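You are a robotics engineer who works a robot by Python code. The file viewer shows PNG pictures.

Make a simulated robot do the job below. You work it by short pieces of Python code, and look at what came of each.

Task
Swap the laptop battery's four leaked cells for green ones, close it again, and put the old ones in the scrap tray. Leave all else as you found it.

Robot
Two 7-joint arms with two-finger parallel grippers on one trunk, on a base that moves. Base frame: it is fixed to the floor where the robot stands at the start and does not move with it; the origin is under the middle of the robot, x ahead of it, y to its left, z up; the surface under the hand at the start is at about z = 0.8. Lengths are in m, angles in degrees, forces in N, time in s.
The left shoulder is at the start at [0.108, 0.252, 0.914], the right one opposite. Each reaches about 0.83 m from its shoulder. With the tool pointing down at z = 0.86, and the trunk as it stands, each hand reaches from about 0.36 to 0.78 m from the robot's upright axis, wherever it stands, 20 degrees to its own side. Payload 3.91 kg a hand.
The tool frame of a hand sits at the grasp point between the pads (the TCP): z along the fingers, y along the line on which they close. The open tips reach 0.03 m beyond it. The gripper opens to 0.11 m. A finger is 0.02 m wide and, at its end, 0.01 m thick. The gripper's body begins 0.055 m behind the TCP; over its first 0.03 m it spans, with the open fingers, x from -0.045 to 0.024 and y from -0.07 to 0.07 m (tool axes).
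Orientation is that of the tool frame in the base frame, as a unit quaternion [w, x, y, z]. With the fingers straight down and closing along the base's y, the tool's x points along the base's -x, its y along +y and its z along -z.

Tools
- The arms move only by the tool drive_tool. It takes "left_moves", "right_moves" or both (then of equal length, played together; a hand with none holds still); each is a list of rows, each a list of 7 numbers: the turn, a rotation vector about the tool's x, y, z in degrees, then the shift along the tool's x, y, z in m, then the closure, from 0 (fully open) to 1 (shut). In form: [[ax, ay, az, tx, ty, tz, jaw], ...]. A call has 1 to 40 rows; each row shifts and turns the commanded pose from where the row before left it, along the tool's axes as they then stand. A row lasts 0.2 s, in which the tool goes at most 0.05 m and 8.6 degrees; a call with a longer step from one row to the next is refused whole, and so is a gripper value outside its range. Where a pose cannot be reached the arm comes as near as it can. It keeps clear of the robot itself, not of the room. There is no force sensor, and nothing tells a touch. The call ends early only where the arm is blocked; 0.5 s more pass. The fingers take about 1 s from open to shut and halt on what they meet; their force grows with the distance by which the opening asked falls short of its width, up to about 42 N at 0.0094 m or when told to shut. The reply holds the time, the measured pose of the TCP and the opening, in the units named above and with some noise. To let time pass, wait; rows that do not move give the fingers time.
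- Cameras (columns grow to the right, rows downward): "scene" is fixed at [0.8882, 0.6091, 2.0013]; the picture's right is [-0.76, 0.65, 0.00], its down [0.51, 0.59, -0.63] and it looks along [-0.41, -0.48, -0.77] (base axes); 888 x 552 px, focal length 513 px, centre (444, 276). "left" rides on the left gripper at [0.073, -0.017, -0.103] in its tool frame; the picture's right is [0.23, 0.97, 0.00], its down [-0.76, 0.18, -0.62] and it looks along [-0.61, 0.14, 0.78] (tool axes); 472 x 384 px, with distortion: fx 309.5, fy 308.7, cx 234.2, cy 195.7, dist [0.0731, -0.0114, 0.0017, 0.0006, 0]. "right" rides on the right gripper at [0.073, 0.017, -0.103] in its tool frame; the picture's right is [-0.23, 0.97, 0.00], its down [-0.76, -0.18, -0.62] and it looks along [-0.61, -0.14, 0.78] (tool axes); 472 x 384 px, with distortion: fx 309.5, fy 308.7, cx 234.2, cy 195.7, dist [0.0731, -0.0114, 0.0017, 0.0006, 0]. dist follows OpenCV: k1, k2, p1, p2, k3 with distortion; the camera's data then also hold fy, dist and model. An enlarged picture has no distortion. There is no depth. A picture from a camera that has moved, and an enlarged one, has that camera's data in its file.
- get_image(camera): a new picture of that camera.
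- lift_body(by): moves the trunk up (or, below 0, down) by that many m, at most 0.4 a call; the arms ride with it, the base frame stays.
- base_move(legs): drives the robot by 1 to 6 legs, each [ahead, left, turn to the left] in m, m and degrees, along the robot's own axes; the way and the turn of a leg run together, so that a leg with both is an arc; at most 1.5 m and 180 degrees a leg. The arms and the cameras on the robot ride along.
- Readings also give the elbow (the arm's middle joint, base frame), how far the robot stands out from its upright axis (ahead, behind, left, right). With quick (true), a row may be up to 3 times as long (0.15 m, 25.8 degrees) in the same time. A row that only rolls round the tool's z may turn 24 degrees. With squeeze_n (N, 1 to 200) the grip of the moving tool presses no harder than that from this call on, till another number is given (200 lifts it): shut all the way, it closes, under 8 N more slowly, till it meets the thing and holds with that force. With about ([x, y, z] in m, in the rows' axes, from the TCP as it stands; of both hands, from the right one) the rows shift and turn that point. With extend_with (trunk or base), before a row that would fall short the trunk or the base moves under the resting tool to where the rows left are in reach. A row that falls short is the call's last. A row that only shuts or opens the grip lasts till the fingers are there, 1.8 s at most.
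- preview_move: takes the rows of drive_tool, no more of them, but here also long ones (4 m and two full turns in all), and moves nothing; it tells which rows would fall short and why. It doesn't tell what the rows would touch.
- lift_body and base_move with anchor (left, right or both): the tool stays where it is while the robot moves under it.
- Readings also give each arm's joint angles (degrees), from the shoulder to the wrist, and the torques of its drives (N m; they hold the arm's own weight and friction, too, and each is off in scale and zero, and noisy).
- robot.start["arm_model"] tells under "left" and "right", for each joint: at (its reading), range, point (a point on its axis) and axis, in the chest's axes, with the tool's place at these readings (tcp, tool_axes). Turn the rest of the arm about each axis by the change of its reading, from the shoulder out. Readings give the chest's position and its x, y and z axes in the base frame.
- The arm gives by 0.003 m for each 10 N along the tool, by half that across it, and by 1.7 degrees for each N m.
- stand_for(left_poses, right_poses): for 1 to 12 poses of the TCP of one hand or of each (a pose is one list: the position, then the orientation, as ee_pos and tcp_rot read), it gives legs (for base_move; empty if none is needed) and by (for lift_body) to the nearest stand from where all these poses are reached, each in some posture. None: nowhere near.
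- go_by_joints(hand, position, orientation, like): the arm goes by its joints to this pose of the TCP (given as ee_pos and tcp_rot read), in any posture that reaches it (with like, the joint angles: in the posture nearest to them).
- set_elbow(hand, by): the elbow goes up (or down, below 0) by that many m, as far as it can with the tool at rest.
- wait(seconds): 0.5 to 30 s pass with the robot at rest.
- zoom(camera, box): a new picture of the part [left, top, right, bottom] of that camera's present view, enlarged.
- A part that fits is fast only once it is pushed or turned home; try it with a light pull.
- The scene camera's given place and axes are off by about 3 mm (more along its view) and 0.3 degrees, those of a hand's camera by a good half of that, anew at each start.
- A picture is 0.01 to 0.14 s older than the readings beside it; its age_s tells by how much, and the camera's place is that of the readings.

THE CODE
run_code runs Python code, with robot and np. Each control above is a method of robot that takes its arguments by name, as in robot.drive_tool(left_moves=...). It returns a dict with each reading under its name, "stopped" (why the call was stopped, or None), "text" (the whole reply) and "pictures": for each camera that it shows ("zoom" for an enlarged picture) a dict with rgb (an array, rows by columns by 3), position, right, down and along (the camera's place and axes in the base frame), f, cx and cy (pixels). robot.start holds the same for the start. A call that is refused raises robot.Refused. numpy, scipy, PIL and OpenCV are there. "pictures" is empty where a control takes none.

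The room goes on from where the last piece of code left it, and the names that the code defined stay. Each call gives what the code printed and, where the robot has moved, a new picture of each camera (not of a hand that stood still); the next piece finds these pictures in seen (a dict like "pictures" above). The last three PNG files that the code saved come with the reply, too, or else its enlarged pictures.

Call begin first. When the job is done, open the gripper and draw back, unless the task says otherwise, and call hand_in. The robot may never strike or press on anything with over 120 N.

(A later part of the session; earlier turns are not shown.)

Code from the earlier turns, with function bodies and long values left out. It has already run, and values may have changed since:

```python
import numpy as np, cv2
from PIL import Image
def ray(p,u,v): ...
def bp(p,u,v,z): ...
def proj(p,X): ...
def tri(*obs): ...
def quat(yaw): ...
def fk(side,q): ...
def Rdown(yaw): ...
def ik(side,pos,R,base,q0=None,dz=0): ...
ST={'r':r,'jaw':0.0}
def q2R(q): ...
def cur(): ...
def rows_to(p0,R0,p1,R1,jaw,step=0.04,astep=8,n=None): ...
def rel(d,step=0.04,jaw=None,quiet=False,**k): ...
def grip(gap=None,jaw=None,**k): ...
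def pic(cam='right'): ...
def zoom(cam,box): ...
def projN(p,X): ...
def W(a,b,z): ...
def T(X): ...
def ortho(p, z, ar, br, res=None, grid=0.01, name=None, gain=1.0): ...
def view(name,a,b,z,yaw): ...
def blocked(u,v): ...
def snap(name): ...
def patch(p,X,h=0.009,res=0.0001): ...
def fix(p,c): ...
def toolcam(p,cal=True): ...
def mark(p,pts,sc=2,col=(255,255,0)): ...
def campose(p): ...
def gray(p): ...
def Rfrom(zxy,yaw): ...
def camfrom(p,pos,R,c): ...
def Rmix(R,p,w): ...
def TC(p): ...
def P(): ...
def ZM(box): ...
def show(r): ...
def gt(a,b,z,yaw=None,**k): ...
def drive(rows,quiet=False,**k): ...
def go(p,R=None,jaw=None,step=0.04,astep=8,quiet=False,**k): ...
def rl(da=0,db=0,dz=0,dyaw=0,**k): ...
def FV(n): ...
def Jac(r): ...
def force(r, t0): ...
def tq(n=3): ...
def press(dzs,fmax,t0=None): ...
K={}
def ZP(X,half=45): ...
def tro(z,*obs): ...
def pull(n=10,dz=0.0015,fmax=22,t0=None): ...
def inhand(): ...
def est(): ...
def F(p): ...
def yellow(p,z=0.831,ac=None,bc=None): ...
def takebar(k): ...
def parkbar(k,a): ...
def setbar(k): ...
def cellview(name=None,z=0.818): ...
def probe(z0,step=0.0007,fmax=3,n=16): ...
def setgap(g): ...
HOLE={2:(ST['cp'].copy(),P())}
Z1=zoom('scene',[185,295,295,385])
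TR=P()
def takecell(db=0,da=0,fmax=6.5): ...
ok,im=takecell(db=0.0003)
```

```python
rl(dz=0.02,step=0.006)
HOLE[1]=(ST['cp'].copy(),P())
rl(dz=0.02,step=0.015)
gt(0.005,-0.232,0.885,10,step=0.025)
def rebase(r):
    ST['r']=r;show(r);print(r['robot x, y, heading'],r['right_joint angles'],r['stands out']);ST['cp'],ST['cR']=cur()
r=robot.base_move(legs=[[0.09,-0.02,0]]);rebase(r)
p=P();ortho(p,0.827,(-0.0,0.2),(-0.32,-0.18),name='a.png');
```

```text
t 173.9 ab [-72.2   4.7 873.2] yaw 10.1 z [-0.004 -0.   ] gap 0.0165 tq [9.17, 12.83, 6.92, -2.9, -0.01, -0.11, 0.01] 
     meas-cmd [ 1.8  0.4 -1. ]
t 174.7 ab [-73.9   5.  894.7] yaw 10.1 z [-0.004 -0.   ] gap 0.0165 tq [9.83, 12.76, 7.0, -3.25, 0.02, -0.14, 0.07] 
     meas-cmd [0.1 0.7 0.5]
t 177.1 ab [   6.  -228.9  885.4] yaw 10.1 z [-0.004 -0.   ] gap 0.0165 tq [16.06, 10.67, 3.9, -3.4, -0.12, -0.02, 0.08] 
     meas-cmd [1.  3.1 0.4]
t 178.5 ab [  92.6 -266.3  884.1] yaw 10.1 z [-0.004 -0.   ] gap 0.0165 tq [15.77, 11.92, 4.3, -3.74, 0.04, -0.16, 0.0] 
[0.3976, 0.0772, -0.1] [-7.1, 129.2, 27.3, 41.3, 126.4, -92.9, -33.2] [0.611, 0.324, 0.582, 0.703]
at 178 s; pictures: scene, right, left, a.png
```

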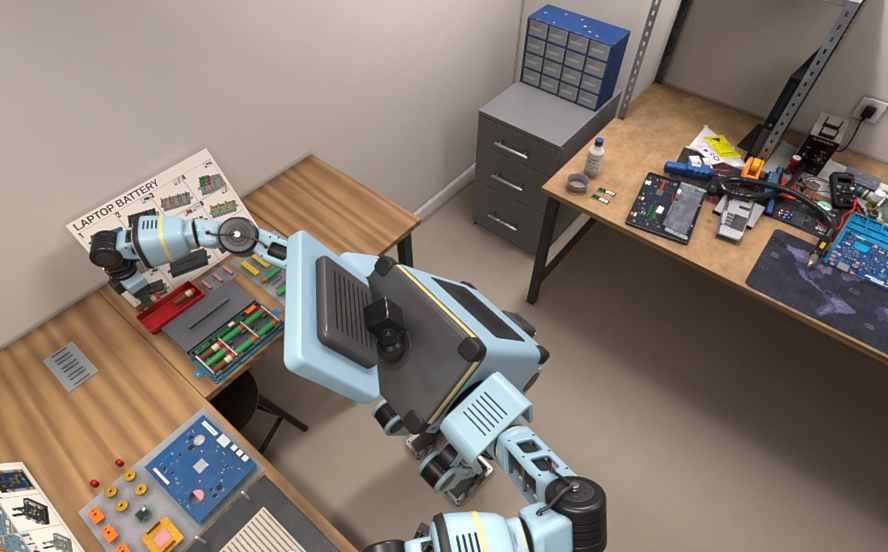

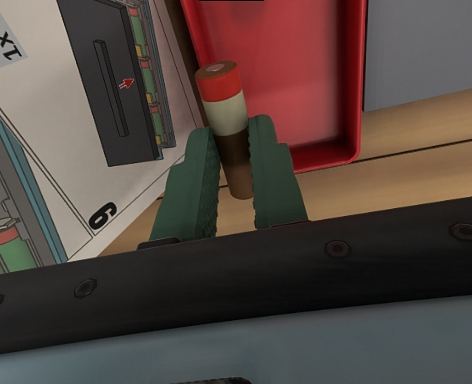

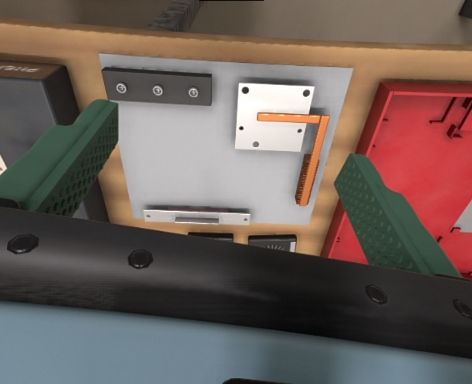

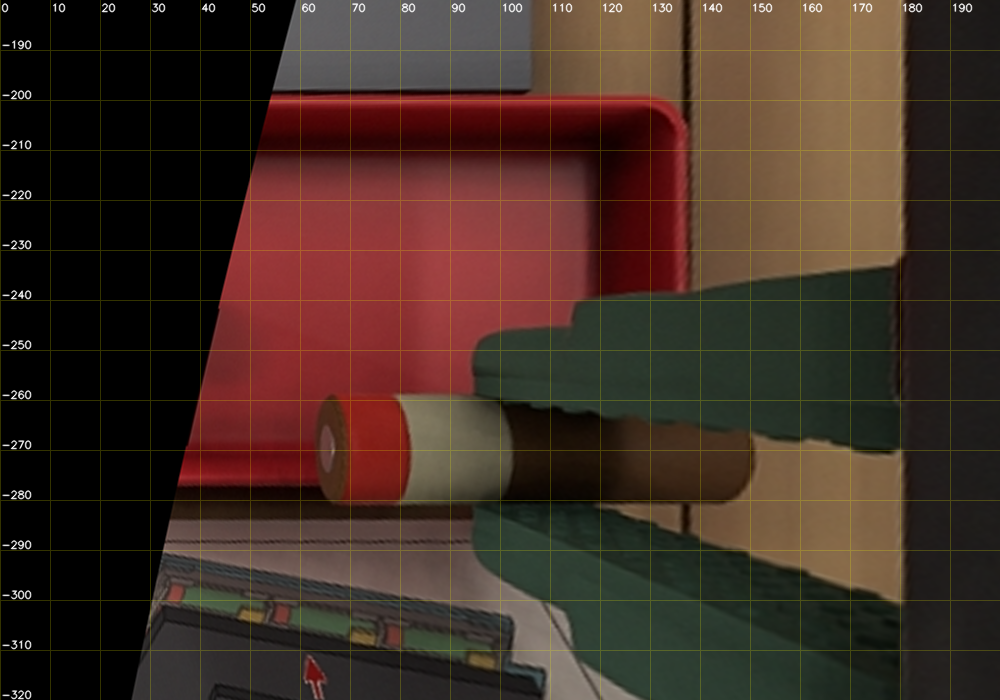

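```python
gt(0.094,-0.2495,0.884,10,step=0.012)
gt(0.094,-0.2495,0.868,10,step=0.012)
p=P();ortho(p,0.827,(-0.0,0.2),(-0.32,-0.18),name='a.png',res=0.0003);
def totray(zs=0.851):
    rl(dz=zs-ST['cp'][2],step=0.006)
    t0=press([-0.002,-0.0015,-0.0015,-0.001,-0.001,-0.001,-0.001,-0.001],2.2)
    if ST['cp'][2]>0.8465: print('early contact');return False
    rl(dz=0.0007,quiet=True)
    grip(gap=0.0195)
    rl(dz=0.012,step=0.005)
    rl(dz=0.030,step=0.02)
    return True
print(totray())
```

```text
t 179.1 ab [  92.8 -248.4  884.6] yaw 10.1 z [-0.002 -0.002] gap 0.0165 tq [14.46, 11.12, 4.6, -3.75, -0.05, -0.06, 0.05] 
     meas-cmd [-1.2  1.1  0.6]
t 180.1 ab [  93.7 -249.7  867.1] yaw 10.1 z [-0.004 -0.   ] gap 0.0165 tq [16.11, 11.79, 5.3, -3.26, 0.01, -0.08, 0.03] 
     meas-cmd [-0.3 -0.2 -0.9]
t 181.1 ab [  95.2 -248.   849.9] yaw 10.1 z [-0.004 -0.   ] gap 0.0165 tq [15.22, 10.97, 5.39, -4.02, -0.01, 0.0, -0.01] 
     meas-cmd [ 1.2  1.5 -1.1]
cmd z 849.0 meas [  93.9 -249.6  849.8] F [ 0.2 -0.2 -0.5] gap 0.0165
cmd z 847.5 meas [  93.3 -249.5  847.9] F [ 0.1 -0.2 -0.6] gap 0.0165
cmd z 846.0 meas [  94.2 -248.3  847.5] F [ 0.1 -0.4 -1. ] gap 0.0165
cmd z 845.0 meas [  94.2 -249.3  845.2] F [-0.  -0.5 -0.6] gap 0.0165
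cmd z 844.0 meas [  94.1 -249.   844.5] F [ 0.  -0.5 -0.1] gap 0.0165
cmd z 843.0 meas [  94.1 -249.   844.5] F [ 0.2 -0.5 -3.3] gap 0.0165
t 185.7 ab [  94.  -248.9  844.4] yaw 10.1 z [-0.004 -0.   ] gap 0.0221 tq [15.21, 11.19, 5.13, -3.23, -0.08, -0.1, 0.02] 
     meas-cmd [0.  0.6 0.7]
t 186.9 ab [  94.7 -249.2  855.9] yaw 10.1 z [-0.004 -0.   ] gap 0.0189 tq [14.87, 11.63, 4.87, -3.59, -0.06, -0.03, 0.06] 
     meas-cmd [0.7 0.3 0.2]
t 187.8 ab [  93.5 -248.6  886.1] yaw 10.1 z [-0.004 -0.   ] gap 0.0189 tq [15.17, 12.22, 5.1, -2.59, -0.06, -0.1, 0.13] 
     meas-cmd [-0.5  0.9  0.4]
True
at 188 s; pictures: scene, right, a.png
```

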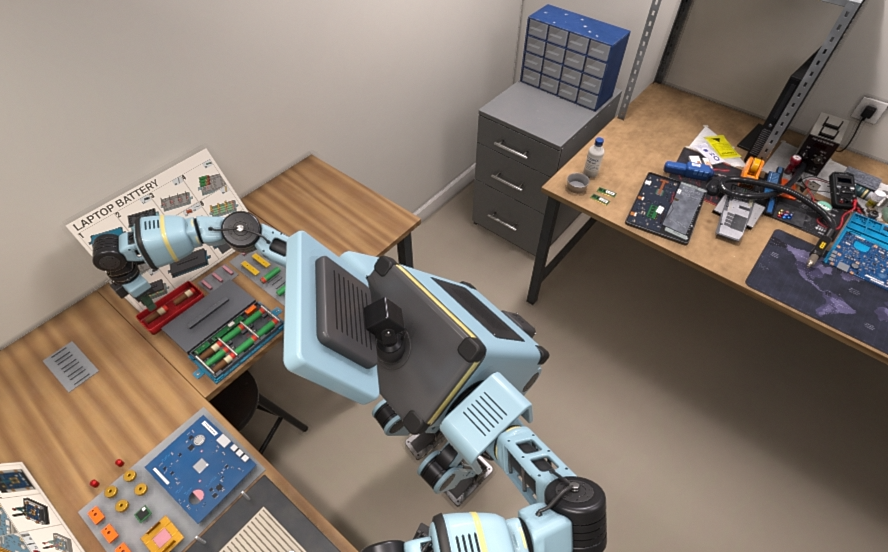

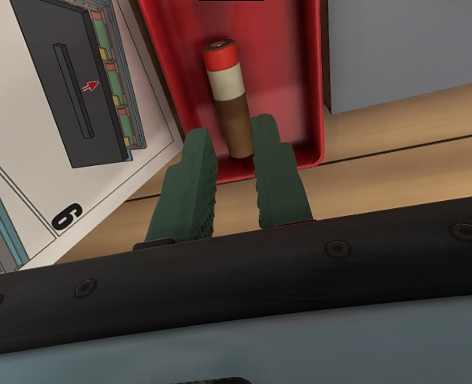

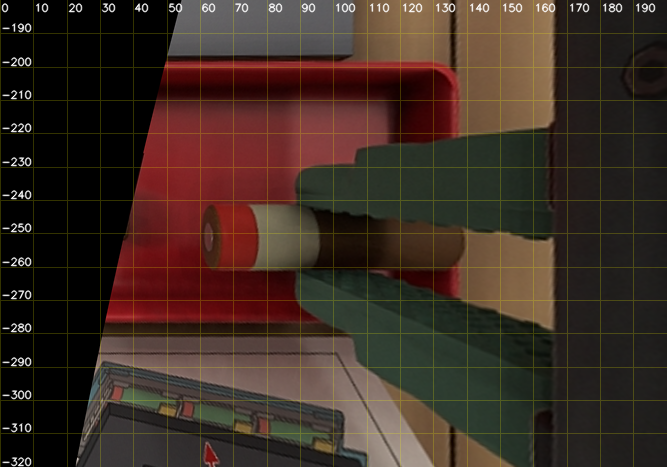

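```python
setgap(0.0)
def nudge(a):
    gt(a,-0.2205,0.875,10,step=0.02,quiet=True)
    gt(a,-0.2205,0.852,10,step=0.01,quiet=True)
    t0=press([-0.004,-0.004,-0.003],2.5)
    for i in range(4):
        r=gt(a,-0.2205-0.005*(i+1),ST['cp'][2],10,step=0.0025,quiet=True);f=force(r,t0);print(np.round(f,1))
        if abs(f[1])>2.5: break
    robot.wait(seconds=0.5)
    rl(db=0.003,quiet=True)
    rl(dz=0.035,step=0.012,quiet=True)
nudge(0.094);nudge(0.008)
gt(0.02,-0.235,0.91,10,jaw=0.3)
p=P();ortho(p,0.812,(-0.05,0.15),(-0.30,-0.18),name='a.png',res=0.00025);
```

```text
gap 0.0002
cmd z 848.0 meas [  93.8 -219.5  847.2] F [-0.  -0.4 -0.4] gap 0.0002
cmd z 844.0 meas [  93.5 -219.9  843.8] F [ 0.1 -0.5 -0.7] gap 0.0002
cmd z 841.0 meas [  93.3 -220.   841.1] F [ 0.4 -0.2 -1.4] gap 0.0002
[-0.9 -0.3 -0.4]
[-0.4 -0.3 -0. ]
[-0.9 -0.4 -0.6]
[-0.2 -0.1 -0.6]
cmd z 848.0 meas [   7.7 -219.   847. ] F [ 0.2 -0.1 -0.7] gap 0.0002
cmd z 844.0 meas [   7.6 -219.7  844.2] F [ 0.6 -0.6 -1.3] gap 0.0002
cmd z 841.0 meas [   7.5 -220.4  841.3] F [ 0.  -0.3 -0.8] gap 0.0002
[ 0.5  0.3 -0.2]
[ 0.4 -0.4 -1.2]
[-0.2  0.3 -0.5]
[ 0.2 -0.2 -0.4]
t 210.7 ab [  19.1 -233.3  910.3] yaw 10.0 z [ 0.    -0.002] gap 0.0775 tq [11.68, 15.45, 6.41, -1.73, -0.13, -0.04, 0.13] 
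     meas-cmd [-0.9  1.7  0.3]
at 211 s; pictures: scene, right, a.png
```

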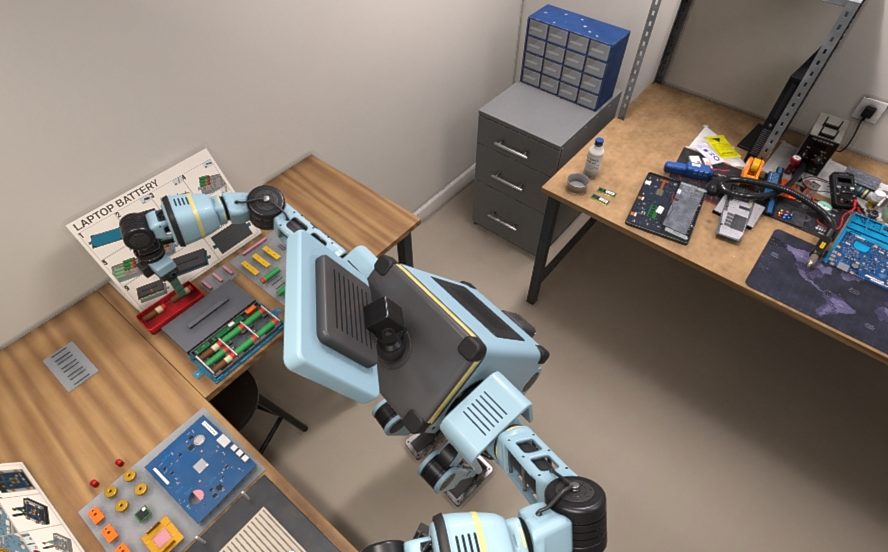

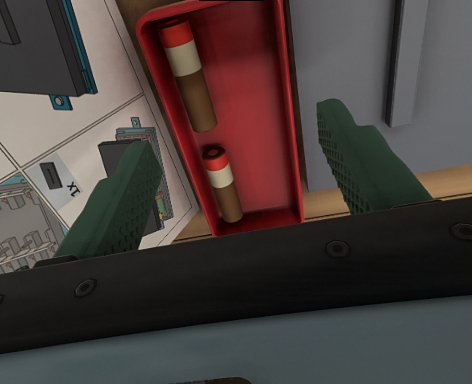

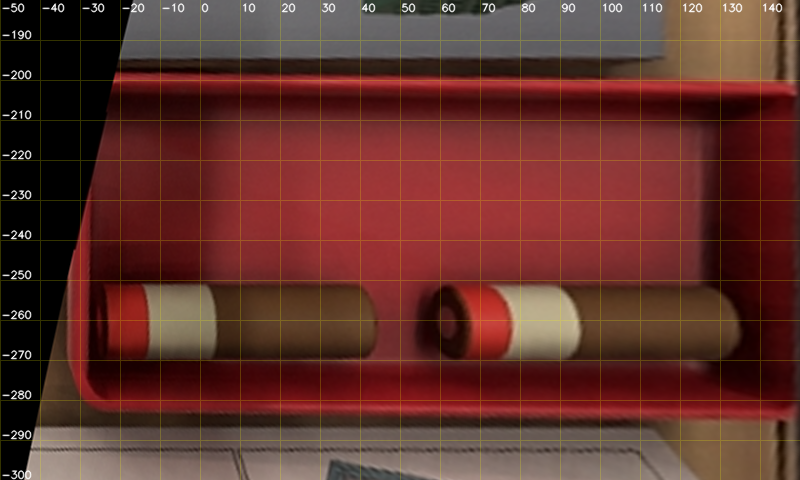

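```python
gt(0.0675,0.004,0.89,10)
p=P();ortho(p,0.818,(0.02,0.13),(-0.06,0.06),name='b.png',res=0.00015);K['f']=p
setgap(0.018)
gt(0.0675,-0.0248,0.866,10,step=0.01)
gt(0.0675,-0.0248,0.859,10,step=0.004)
p,im=cellview('a.png')
```

```text
t 212.5 ab [ 68.    2.7 889.2] yaw 9.9 z [ 0.    -0.004] gap 0.0775 tq [12.0, 9.59, 6.75, -3.92, 0.04, 0.01, 0.03] 
     meas-cmd [ 0.5 -1.3 -0.8]
gap 0.0174
t 215.0 ab [ 66.6 -25.  865.5] yaw 9.9 z [ 0.    -0.002] gap 0.0174 tq [12.39, 10.57, 6.84, -2.97, -0.14, -0.11, -0.01] 
     meas-cmd [-0.9 -0.2 -0.5]
t 215.7 ab [ 68.3 -25.  859.6] yaw 9.9 z [ 0.    -0.002] gap 0.0174 tq [12.44, 10.27, 6.65, -2.74, -0.15, -0.03, 0.05] 
     meas-cmd [ 0.8 -0.2  0.6]
tcp [ 67.7 -24.9 859.4]
at 216 s; pictures: scene, right, b.png, a.png
```

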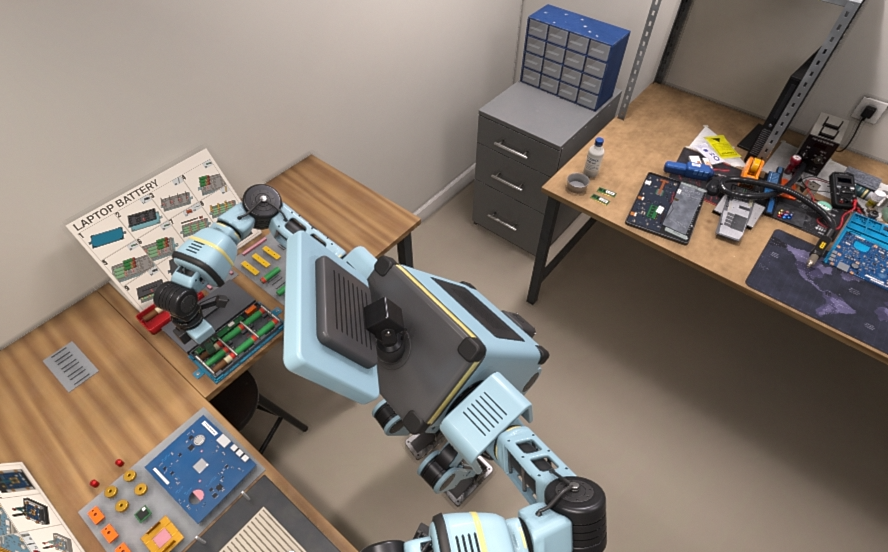

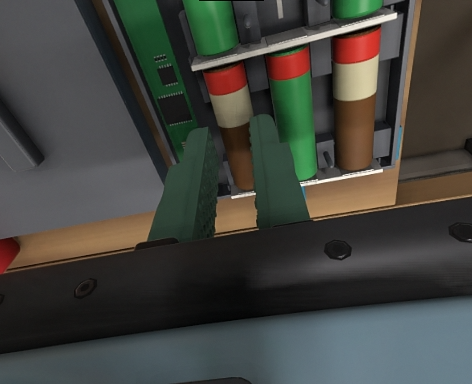

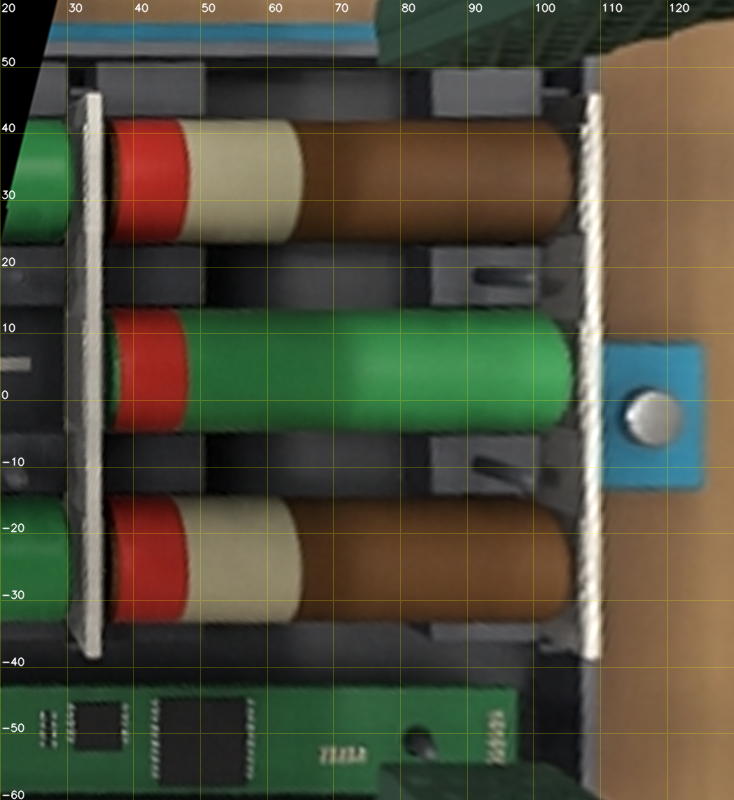

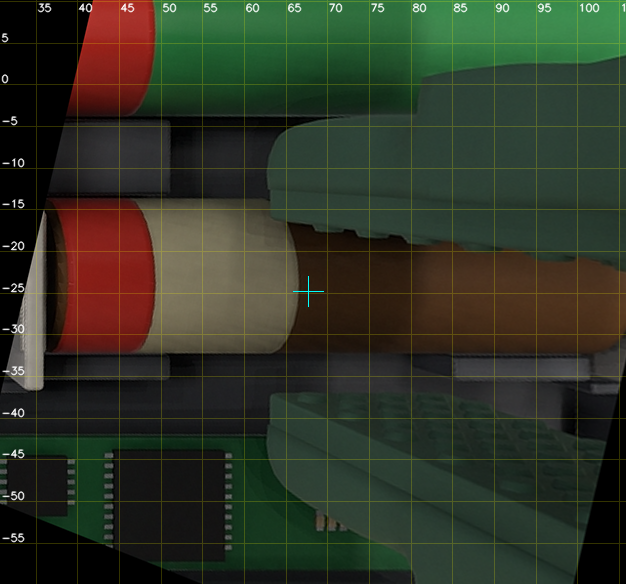

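```python
def celloff(p,z=0.818,ar=(-0.030,-0.024)):
    # lateral centre of the red band, relative to the TCP
    t=p['tcp'];res=0.00005
    im=ortho(p,z,(t[0]+ar[0],t[0]+ar[1]),(t[1]-0.014,t[1]+0.014),res=res,grid=None).astype(float).mean(1)
    s=(im[:,0]-im[:,1])/(im.sum(1)+30);m=s>0.5*np.median(s[200:360]);i=j=280
    while i>0 and m[i-1]: i-=1
    while j<len(m)-1 and m[j+1]: j+=1
    off=0.014-(i+j)/2*res;print('cell off %.2f width %.2f'%(off*1000,(j-i+1)*res*1000));return off
o=celloff(p)
rl(db=o,dz=-0.001)
p,im=cellview();o=celloff(p)
ok,im=takecell(db=0.7*o);Image.fromarray(im).save('a.png');print(ok)
```

```text
cell off 2.00 width 18.35
t 216.2 ab [ 67.3 -21.9 858.1] yaw 9.9 z [ 0.    -0.004] gap 0.0174 tq [12.44, 10.24, 6.62, -2.81, -0.08, -0.06, 0.05] 
     meas-cmd [-0.2  0.9  0.1]
tcp [ 67.4 -22.5 858.2]
cell off -0.33 width 18.50
cmd z 854.0 meas [ 66.5 -23.5 853. ] F [ 0.5 -0.1 -0.6] gap 0.0174
cmd z 853.0 meas [ 68.6 -23.1 852.4] F [ 0.3 -0.1 -1.7] gap 0.0174
cmd z 852.0 meas [ 68.2 -22.8 851.2] F [ 0.1 -0.1 -0.3] gap 0.0174
cmd z 851.0 meas [ 65.9 -22.4 850.6] F [-0.3  0.1 -1.6] gap 0.0174
cmd z 850.3 meas [ 65.9 -22.3 850.5] F [ 0.7 -0.  -3.3] gap 0.0174
cmd z 849.6 meas [ 65.9 -22.4 850.4] F [-0.1  0.4 -2.5] gap 0.0174
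cmd z 848.9 meas [ 65.9 -22.3 850.2] F [ 1.   0.6 -5.7] gap 0.0175
cmd z 848.2 meas [ 67.7 -23.  849.7] F [ 0.5  0.6 -5.6] gap 0.0175
cmd z 847.5 meas [ 67.7 -23.  849.6] F [ 1.5  0.8 -7.7] gap 0.0175
tcp [ 67.6 -23.  848.3]
t 221.6 ab [ 67.7 -22.9 849.3] yaw 9.9 z [ 0.004 -0.002] gap 0.0166 tq [9.59, 9.24, 5.24, -1.35, 0.12, 0.19, 0.06] 
     meas-cmd [0.2 0.1 1.8]
[ 0.9904  1.3373 -7.259 ]
cmd z 848.7 meas [ 67.8 -22.9 849.3] F [ 0.   0.8 -4.1] gap 0.0166
cmd z 849.9 meas [ 67.8 -22.9 849.3] F [-0.7  0.   0.1] gap 0.0166
cmd z 851.1 meas [ 67.8 -22.9 849.3] F [-1.2 -0.   3.1] gap 0.0166
cmd z 852.3 meas [ 67.7 -23.  849.3] F [-1.1 -0.5  5.9] gap 0.0166
cmd z 853.5 meas [ 66.9 -23.3 852.5] F [-0.4  0.3  0.7] gap 0.0166
cmd z 854.7 meas [ 67.5 -23.  853.2] F [-0.5  0.3  1.2] gap 0.0166
cmd z 855.9 meas [ 66.4 -22.6 855.5] F [-0.5  0.4  1.4] gap 0.0166
True
at 225 s; pictures: scene, right, b.png, a.png
```

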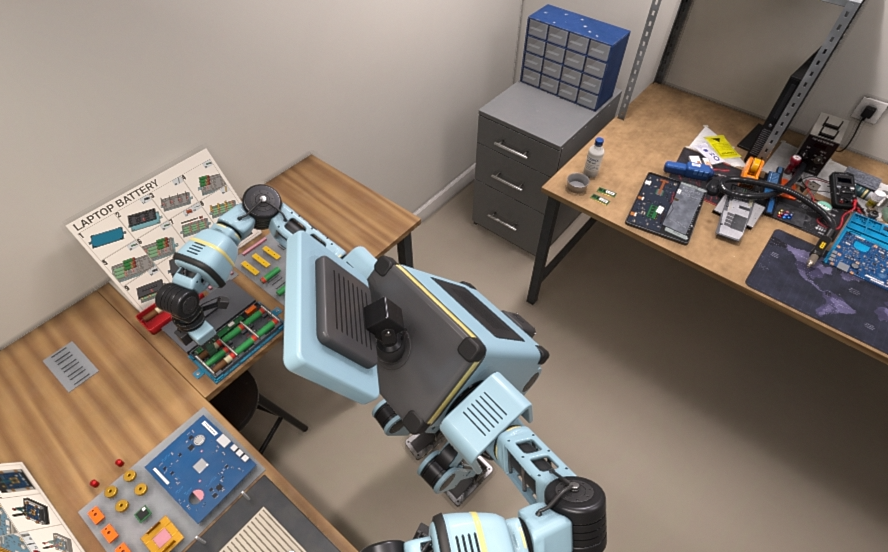

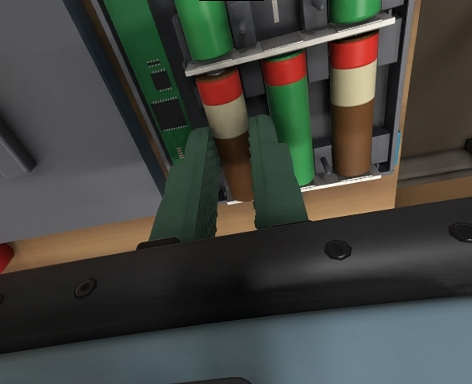

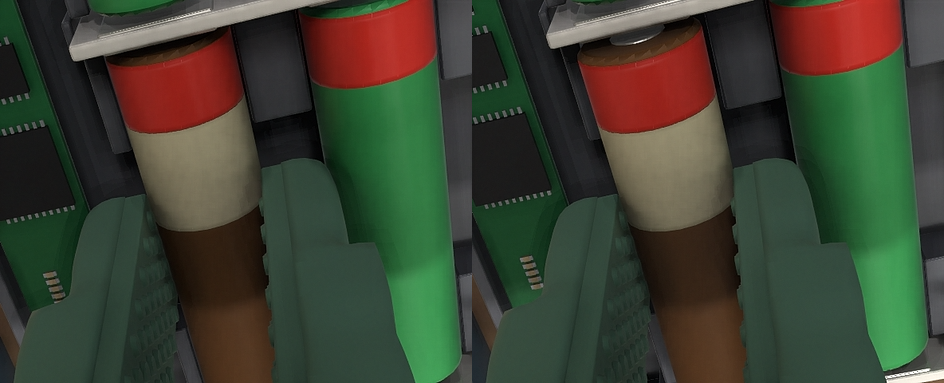

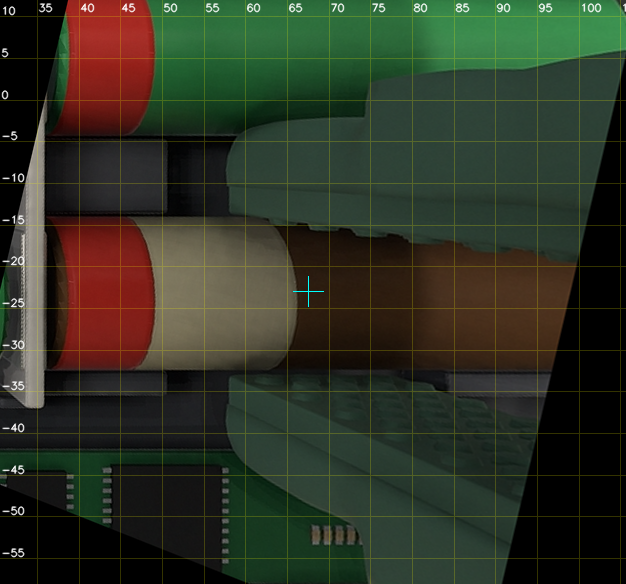

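```python
def totray(zs=0.851):
    rl(dz=zs-ST['cp'][2],step=0.006)
    t0=press([-0.002,-0.0015,-0.0015,-0.001,-0.001,-0.001,-0.001,-0.001],2.5)
    if ST['cp'][2]>0.8465: print('early contact');return False
    rl(dz=0.0007,quiet=True)
    grip(gap=0.0203)
    rl(dz=0.012,step=0.005)
    rl(dz=0.030,step=0.02)
    return True
rl(dz=0.02,step=0.006)
HOLE[3]=(ST['cp'].copy(),P())
rl(dz=0.02,step=0.015)
gt(0.091,-0.2280,0.885,10,step=0.025)
gt(0.091,-0.2280,0.868,10,step=0.012)
p=P();ortho(p,0.827,(-0.0,0.2),(-0.32,-0.18),name='b.png',res=0.0003);
assert totray()
Image.fromarray(pic()['rgb']).save('c.png')
gt(0.068,0.0335,0.89,10)
setgap(0.0182)
gt(0.068,0.0335,0.866,10,step=0.01)
gt(0.068,0.0335,0.859,10,step=0.004)
p,im=cellview('a.png');o=celloff(p)
```

```text
t 225.9 ab [ 67.1 -23.8 875.9] yaw 9.9 z [ 0.004 -0.002] gap 0.0166 tq [11.83, 11.04, 7.15, -3.2, -0.03, -0.09, 0.08] 
     meas-cmd [-0.4 -0.8  0. ]
t 226.9 ab [ 67.1 -23.  896.9] yaw 9.9 z [ 0.004 -0.002] gap 0.0166 tq [12.63, 11.12, 6.9, -3.79, -0.03, -0.13, 0.06] 
     meas-cmd [-0.4  0.   1. ]
t 229.2 ab [  91.1 -228.2  885.2] yaw 10.0 z [ 0.004 -0.002] gap 0.0166 tq [15.23, 11.87, 5.24, -3.19, -0.18, 0.02, 0.1] 
     meas-cmd [ 0.1 -0.2  0.2]
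t 229.9 ab [  90.4 -228.5  867.5] yaw 9.9 z [ 0.004 -0.002] gap 0.0166 tq [14.69, 12.31, 5.81, -3.19, -0.05, -0.03, 0.04] 
     meas-cmd [-0.6 -0.5 -0.5]
t 231.5 ab [  91.1 -227.7  852.4] yaw 9.9 z [ 0.004 -0.002] gap 0.0166 tq [14.42, 12.77, 5.73, -3.04, -0.06, -0.13, 0.11] 
     meas-cmd [0.1 0.3 1.4]
cmd z 849.0 meas [  91.  -227.2  849.4] F [ 0.2 -0.2 -0.2] gap 0.0166
cmd z 847.5 meas [  92.1 -228.   848. ] F [ 0.5 -0.2 -0.4] gap 0.0166
cmd z 846.0 meas [  91.8 -228.1  847.3] F [ 0.3 -0.5 -0.2] gap 0.0166
cmd z 845.0 meas [  91.1 -228.6  845.2] F [ 0.3 -0.1 -0.5] gap 0.0166
cmd z 844.0 meas [  90.2 -228.3  844.6] F [ 0.2 -0.4 -0.3] gap 0.0166
cmd z 843.0 meas [  90.2 -228.3  844.6] F [ 0.2 -0.1  1. ] gap 0.0166
cmd z 842.0 meas [  90.2 -228.4  844.4] F [-1.2 -0.8 -1.9] gap 0.0166
cmd z 841.0 meas [  89.8 -228.6  844.3] F [ 0.3 -0.  -5.3] gap 0.0166
t 236.8 ab [  90.  -227.5  841.8] yaw 9.9 z [ 0.002 -0.002] gap 0.0207 tq [14.47, 11.87, 6.08, -3.1, -0.04, -0.09, 0.06] 
     meas-cmd [-1.   0.5  0.1]
t 237.9 ab [  90.2 -227.   854.3] yaw 9.9 z [ 0.004 -0.002] gap 0.0207 tq [14.13, 12.73, 5.7, -2.93, -0.05, -0.05, 0.06] 
     meas-cmd [-0.8  1.   0.6]
t 238.6 ab [  90.6 -227.6  883.5] yaw 9.9 z [ 0.004 -0.002] gap 0.0207 tq [14.83, 12.73, 5.68, -3.15, -0.01, -0.14, 0.11] 
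     meas-cmd [-0.4  0.4 -0.2]
t 240.6 ab [ 67.4  33.4 891.2] yaw 9.9 z [ 0.    -0.002] gap 0.0207 tq [11.53, 8.57, 6.31, -3.58, 0.04, -0.15, 0.03] 
     meas-cmd [-0.6 -0.1  1.2]
gap 0.0179
t 242.9 ab [ 67.7  34.  866.5] yaw 9.9 z [-0.004 -0.002] gap 0.0179 tq [11.93, 8.31, 6.31, -3.23, -0.08, -0.01, 0.08] 
     meas-cmd [-0.3  0.5  0.5]
t 243.6 ab [ 68.3  34.6 858.7] yaw 9.9 z [-0.004 -0.002] gap 0.0179 tq [12.15, 8.46, 6.33, -3.18, -0.12, -0.01, 0.13] 
     meas-cmd [ 0.3  1.1 -0.3]
tcp [ 68.1  33.8 859.1]
cell off -1.30 width 18.25
at 244 s; pictures: scene, right, b.png, c.png, a.png
```

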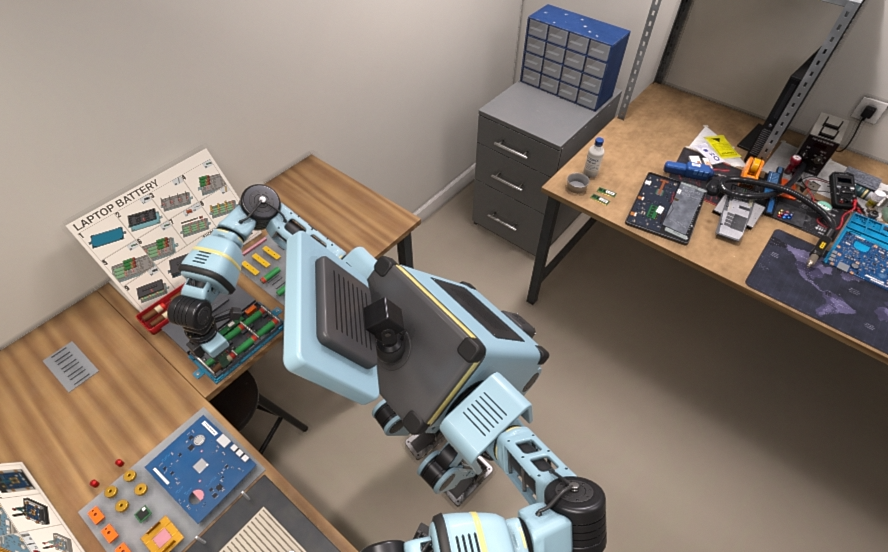

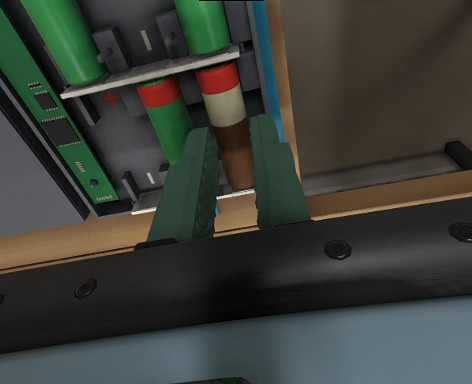

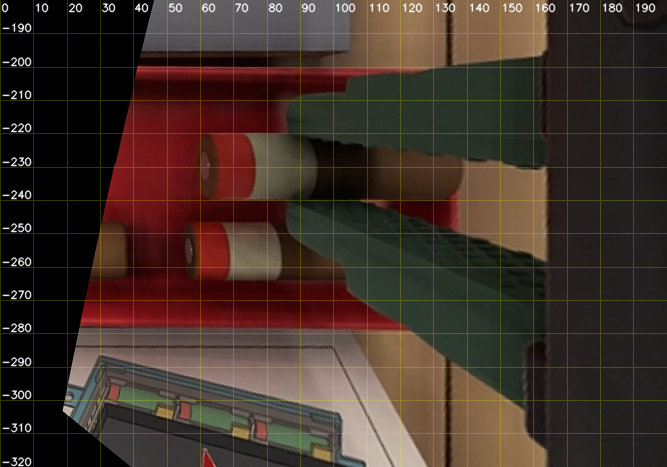

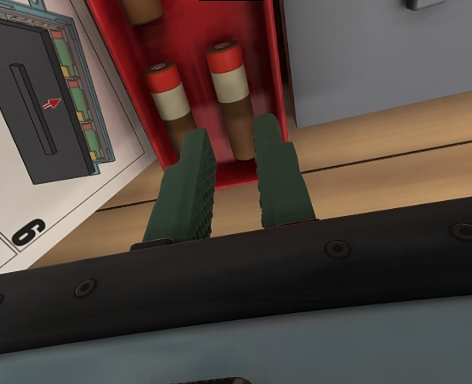

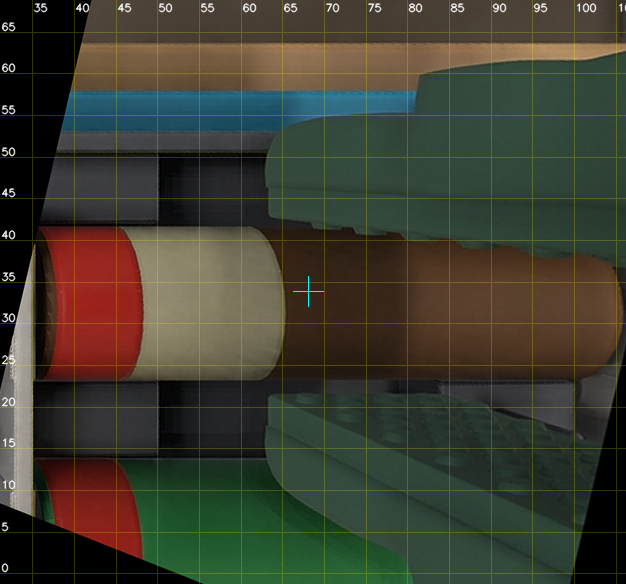

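```python
rl(db=o,dz=-0.001)
p,im=cellview();o=celloff(p)
ok,im=takecell(db=0.7*o);Image.fromarray(im).save('a.png');print(ok)
```

```text
t 244.1 ab [ 68.2  33.  858. ] yaw 9.9 z [-0.002 -0.002] gap 0.0179 tq [12.11, 8.72, 6.07, -3.25, -0.08, -0.04, 0.01] 
     meas-cmd [0.2 0.8 0. ]
tcp [ 68.   32.4 858.2]
cell off -0.47 width 18.50
cmd z 854.0 meas [ 67.2  32.1 855. ] F [ 0.3  0.  -0.4] gap 0.0179
cmd z 853.0 meas [ 67.6  32.6 854.3] F [ 0.1  0.1 -0.9] gap 0.0179
cmd z 852.0 meas [ 68.6  32.5 853.2] F [-2.  -1.7 -2.3] gap 0.0179
cmd z 851.0 meas [ 68.6  32.5 853.2] F [-1.4 -1.4 -5.7] gap 0.0179
cmd z 850.3 meas [ 68.5  32.5 853.1] F [-1.1 -1.2 -8.4] gap 0.0179
tcp [ 68.1  32.1 851.3]
t 248.7 ab [ 67.5  32.8 853.6] yaw 10.1 z [0.003 0.006] gap 0.0145 tq [9.62, 7.58, 3.51, -2.08, -0.6, -0.28, 0.0] 
     meas-cmd [-0.5  0.9  3.3]
[-0.0004 -3.008  -8.0943]
cmd z 851.5 meas [ 67.4  32.9 858.3] F [ -0.2   0.6 -14.9] gap 0.0002
True
at 250 s; pictures: scene, right, b.png, a.png
```

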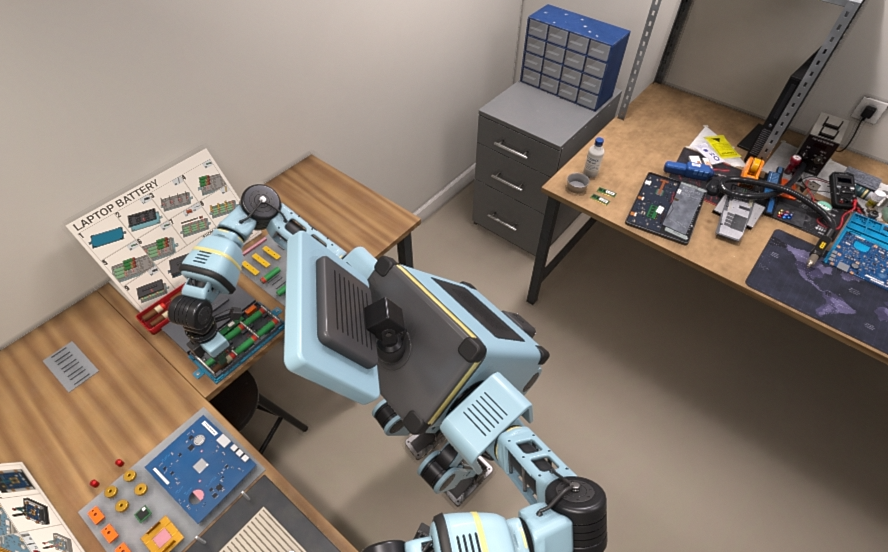

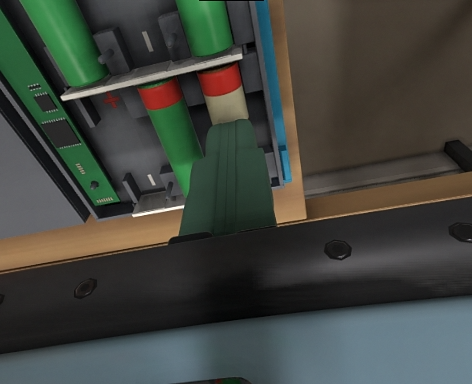

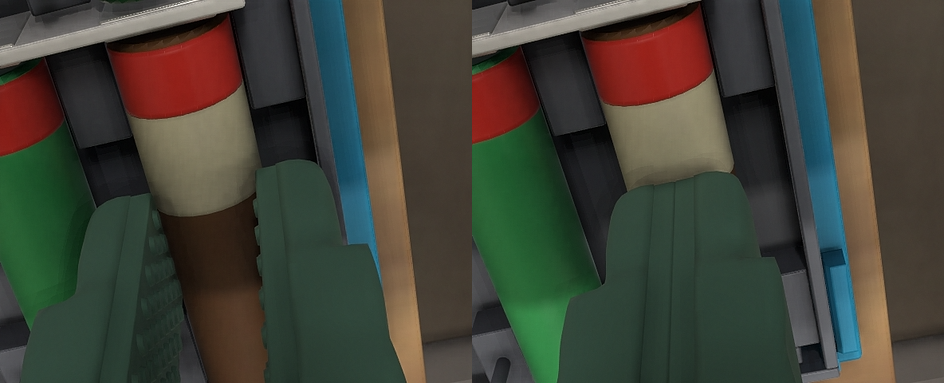

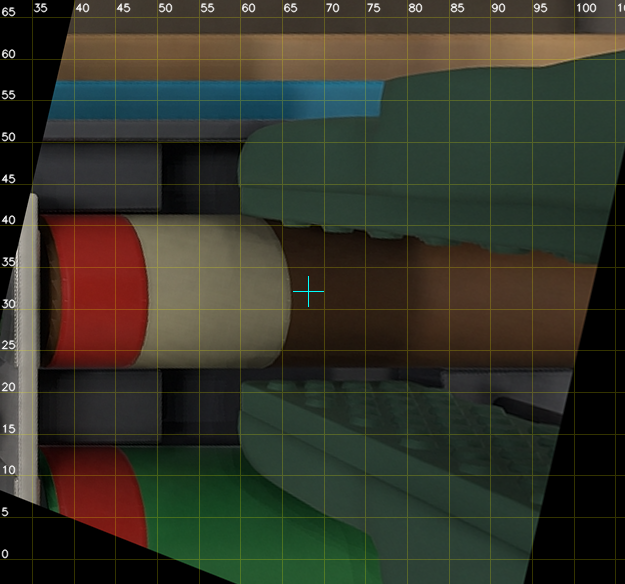

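```python
rl(dz=0.02,step=0.007)
gt(0.068,0.004,0.885,10,jaw=0.3)
p=P();ortho(p,0.818,(0.02,0.13),(-0.06,0.06),name='b.png',res=0.00015)
for tgt in [(-0.203,-0.080,0.843),(-0.203,-0.005,0.843)]:
    rows=rows_to(ST['cp'],ST['cR'],W(tgt[0],tgt[1],0.89),Rdown(10),1.0)+rows_to(W(tgt[0],tgt[1],0.89),Rdown(10),W(*tgt),Rdown(10),1.0)
    print(robot.preview_move(right_moves=rows)['text'])
```

```text
t 250.8 ab [ 67.4  32.1 871.5] yaw 10.1 z [0. 0.] gap 0.0002 tq [11.86, 9.53, 6.68, -3.49, 0.0, -0.09, 0.0] 
     meas-cmd [-0.6  0.2  0. ]
t 251.6 ab [ 68.    3.3 885.2] yaw 10.1 z [-0.     0.004] gap 0.0772 tq [12.04, 10.48, 6.7, -3.15, -0.02, -0.06, 0.04] 
     meas-cmd [ 0.  -0.7  0.2]
every row is in reach
right hand would fall short: row 9 (row 9: joint 4 at its end (1 is at the shoulder); short by 0.011 m and 0.0 degrees; the last pose is in reach with the trunk moved by -0.05 m; with extend_with the robot looks for a place from which the rows are in reach)
at 252 s; pictures: scene, right, b.png
```

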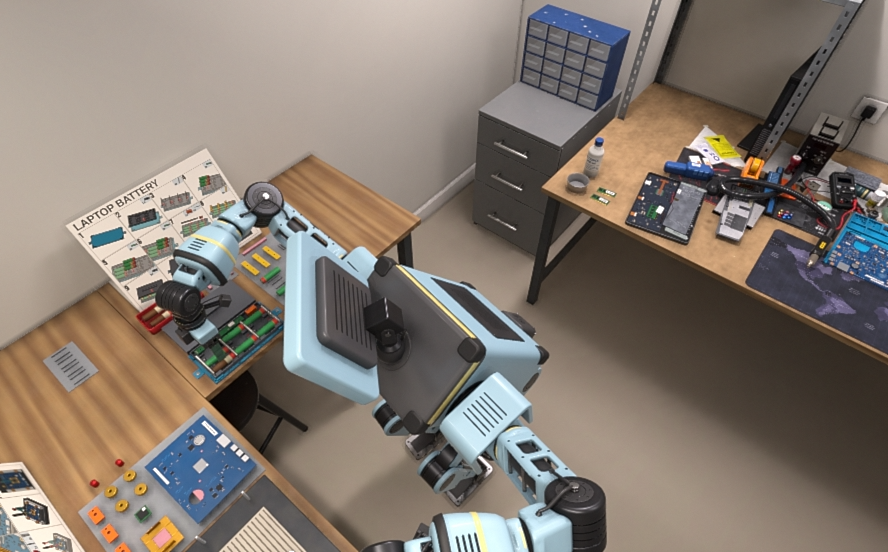

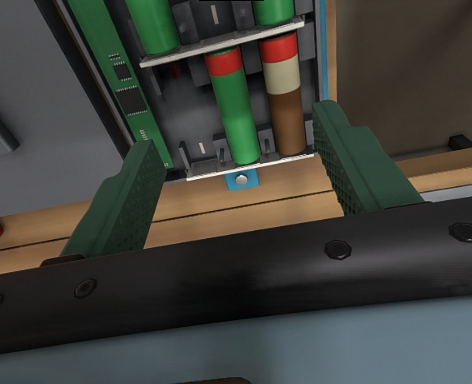

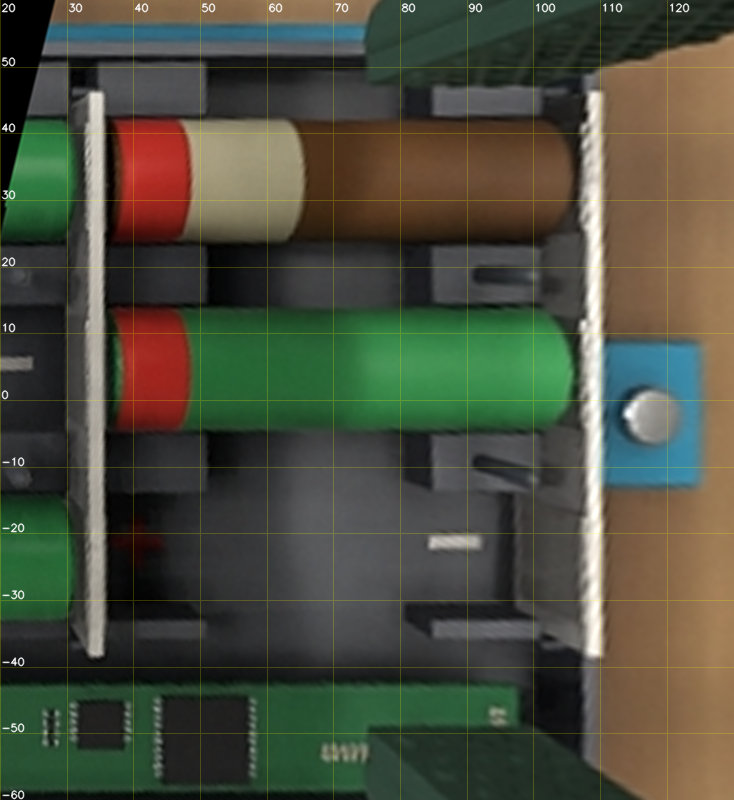

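```python
setgap(0.0182)
gt(0.0682,0.0042,0.866,10,step=0.01)
gt(0.0682,0.0042,0.859,10,step=0.004)
p,im=cellview();o=celloff(p)
rl(db=o,dz=-0.001)
p,im=cellview();o=celloff(p)
def takecell(db=0,da=0,fmax=6.5):
    rl(da=da,db=db,dz=0.856-ST['cp'][2],quiet=True,step=0.004)
    t0=press([-0.002,-0.001,-0.001,-0.001,-0.0007,-0.0007,-0.0007,-0.0007,-0.0007],fmax)
    p,im=cellview()
    if ST['cp'][2]>0.8492: print('too high');return False,im
    grip(jaw=1.0,squeeze_n=25);print(force(ST['r'],t0))
    z0=zoom('right',[160,60,320,190])
    ok=pull(n=10,dz=0.0012,fmax=15,t0=t0)
    z1=zoom('right',[160,60,320,190])
    Image.fromarray(np.hstack([z0['rgb'],z1['rgb']])).save('b.png')
    ST['z0']=z0
    return ok and ST['r']['right_finger_gap']>0.0155,im
ok,im=takecell(db=0.7*o);Image.fromarray(im).save('a.png');print(ok)
```

```text
gap 0.0182
t 254.0 ab [ 67.7   4.7 865.4] yaw 10.1 z [-0.     0.002] gap 0.0182 tq [12.31, 9.32, 6.56, -3.17, -0.05, -0.15, 0.08] 
     meas-cmd [-0.5  0.5 -0.6]
t 254.7 ab [ 68.3   4.7 858.5] yaw 10.1 z [-0.     0.002] gap 0.0182 tq [12.11, 9.63, 6.76, -3.12, -0.12, 0.01, 0.05] 
     meas-cmd [ 0.1  0.5 -0.5]
tcp [ 68.2   4.4 859. ]
cell off 0.60 width 18.55
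t 255.2 ab [ 68.6   4.6 857.5] yaw 10.1 z [-0.     0.002] gap 0.0182 tq [11.86, 9.5, 6.34, -2.79, -0.11, 0.0, 0.05] 
     meas-cmd [ 0.4 -0.2 -0.5]
tcp [ 68.3   4.7 858. ]
cell off 0.57 width 18.60
cmd z 854.0 meas [ 69.7   4.6 854.2] F [ 0.4 -0.2 -0.4] gap 0.0182
cmd z 853.0 meas [ 69.7   4.6 853.8] F [ 0.2  0.6 -1.9] gap 0.0182
cmd z 852.0 meas [ 69.7   4.6 853.8] F [ 0.8  0.1 -3.6] gap 0.0182
cmd z 851.0 meas [ 69.7   4.6 853.7] F [ 1.3  0.5 -5.9] gap 0.0186
cmd z 850.3 meas [ 69.6   4.7 853.7] F [-0.6  3.  -7.3] gap 0.0182
tcp [ 69.6   4.7 853.7]
too high
False
at 259 s; pictures: scene, right, a.png
```

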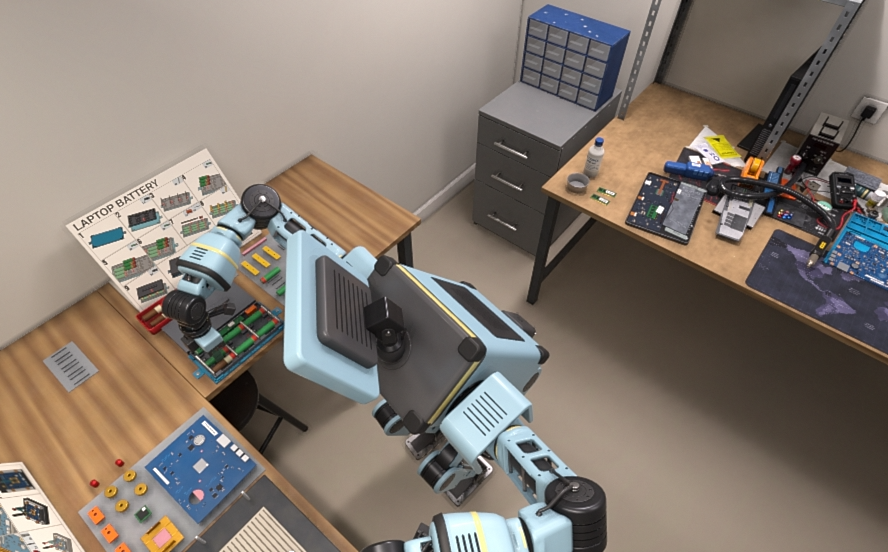

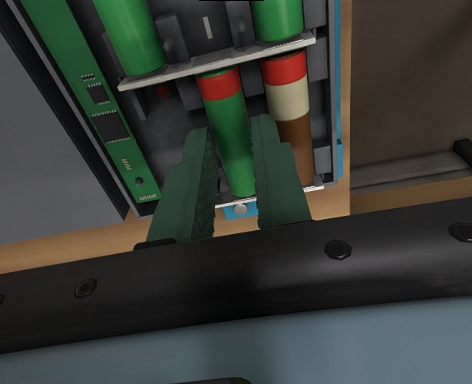

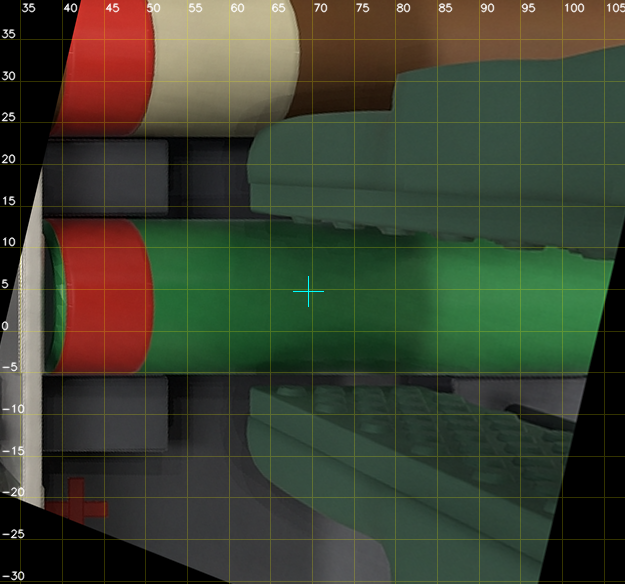

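```python
def centre(target=0.0,tol=0.00022,n=6,z=0.818,ar=(-0.030,-0.024)):
    for i in range(n):
        p=F(zoom('right',[160,60,320,190]));o=celloff(p,z,ar)-target
        if abs(o)<tol: return True
        rl(db=0.8*o,quiet=True);drive([[0,0,0,0,0,0,ST['jaw']]],quiet=True)
    return False
def takecell(fmax=6.5):
    rl(dz=0.857-ST['cp'][2],quiet=True,step=0.004)
    rl(dz=-0.002,quiet=True)
    centre()
    t0=press([-0.001,-0.001,-0.001,-0.001,-0.0007,-0.0007,-0.0007,-0.0007,-0.0007],fmax)
    p,im=cellview();celloff(p)
    if ST['cp'][2]>0.8492: print('too high');return False,im
    grip(jaw=1.0,squeeze_n=25);print(force(ST['r'],t0))
    z0=zoom('right',[160,60,320,190])
    ok=pull(n=10,dz=0.0012,fmax=15,t0=t0)
    z1=zoom('right',[160,60,320,190])
    Image.fromarray(np.hstack([z0['rgb'],z1['rgb']])).save('b.png')
    ST['z0']=z0
    return ok and ST['r']['right_finger_gap']>0.0155,im
rl(dz=0.009,step=0.005);rl(db=-0.0007,quiet=True)
setgap(0.0177)
ok,im=takecell();Image.fromarray(im).save('a.png');print(ok)
```

```text
t 259.4 ab [ 67.3   5.1 858.7] yaw 10.1 z [0.002 0.002] gap 0.0186 tq [12.57, 10.42, 6.62, -3.56, 0.05, -0.18, 0.04] 
     meas-cmd [-0.9 -0.1 -0.6]
gap 0.0186
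cell off -0.45 width 18.75
cell off 0.98 width 18.80
cell off -0.38 width 18.70
cell off -0.33 width 18.70
cell off 0.40 width 18.45
cell off 0.35 width 18.45
cmd z 854.0 meas [ 66.6   5.6 853. ] F [ 0.5 -0.3 -0.8] gap 0.0186
cmd z 853.0 meas [ 67.1   4.  853.7] F [-0.3  0.4 -1.7] gap 0.0186
cmd z 852.0 meas [ 67.1   4.  853.7] F [ 1.1  0.2 -3.4] gap 0.0186
cmd z 851.0 meas [ 67.1   3.9 853.6] F [ 1.   0.6 -6. ] gap 0.0183
cmd z 850.3 meas [ 67.1   3.9 853.5] F [ 1.3  0.6 -7.7] gap 0.0183
tcp [ 67.1   3.9 853.5]
cell off -0.33 width 18.80
too high
False
at 268 s; pictures: scene, a.png
```

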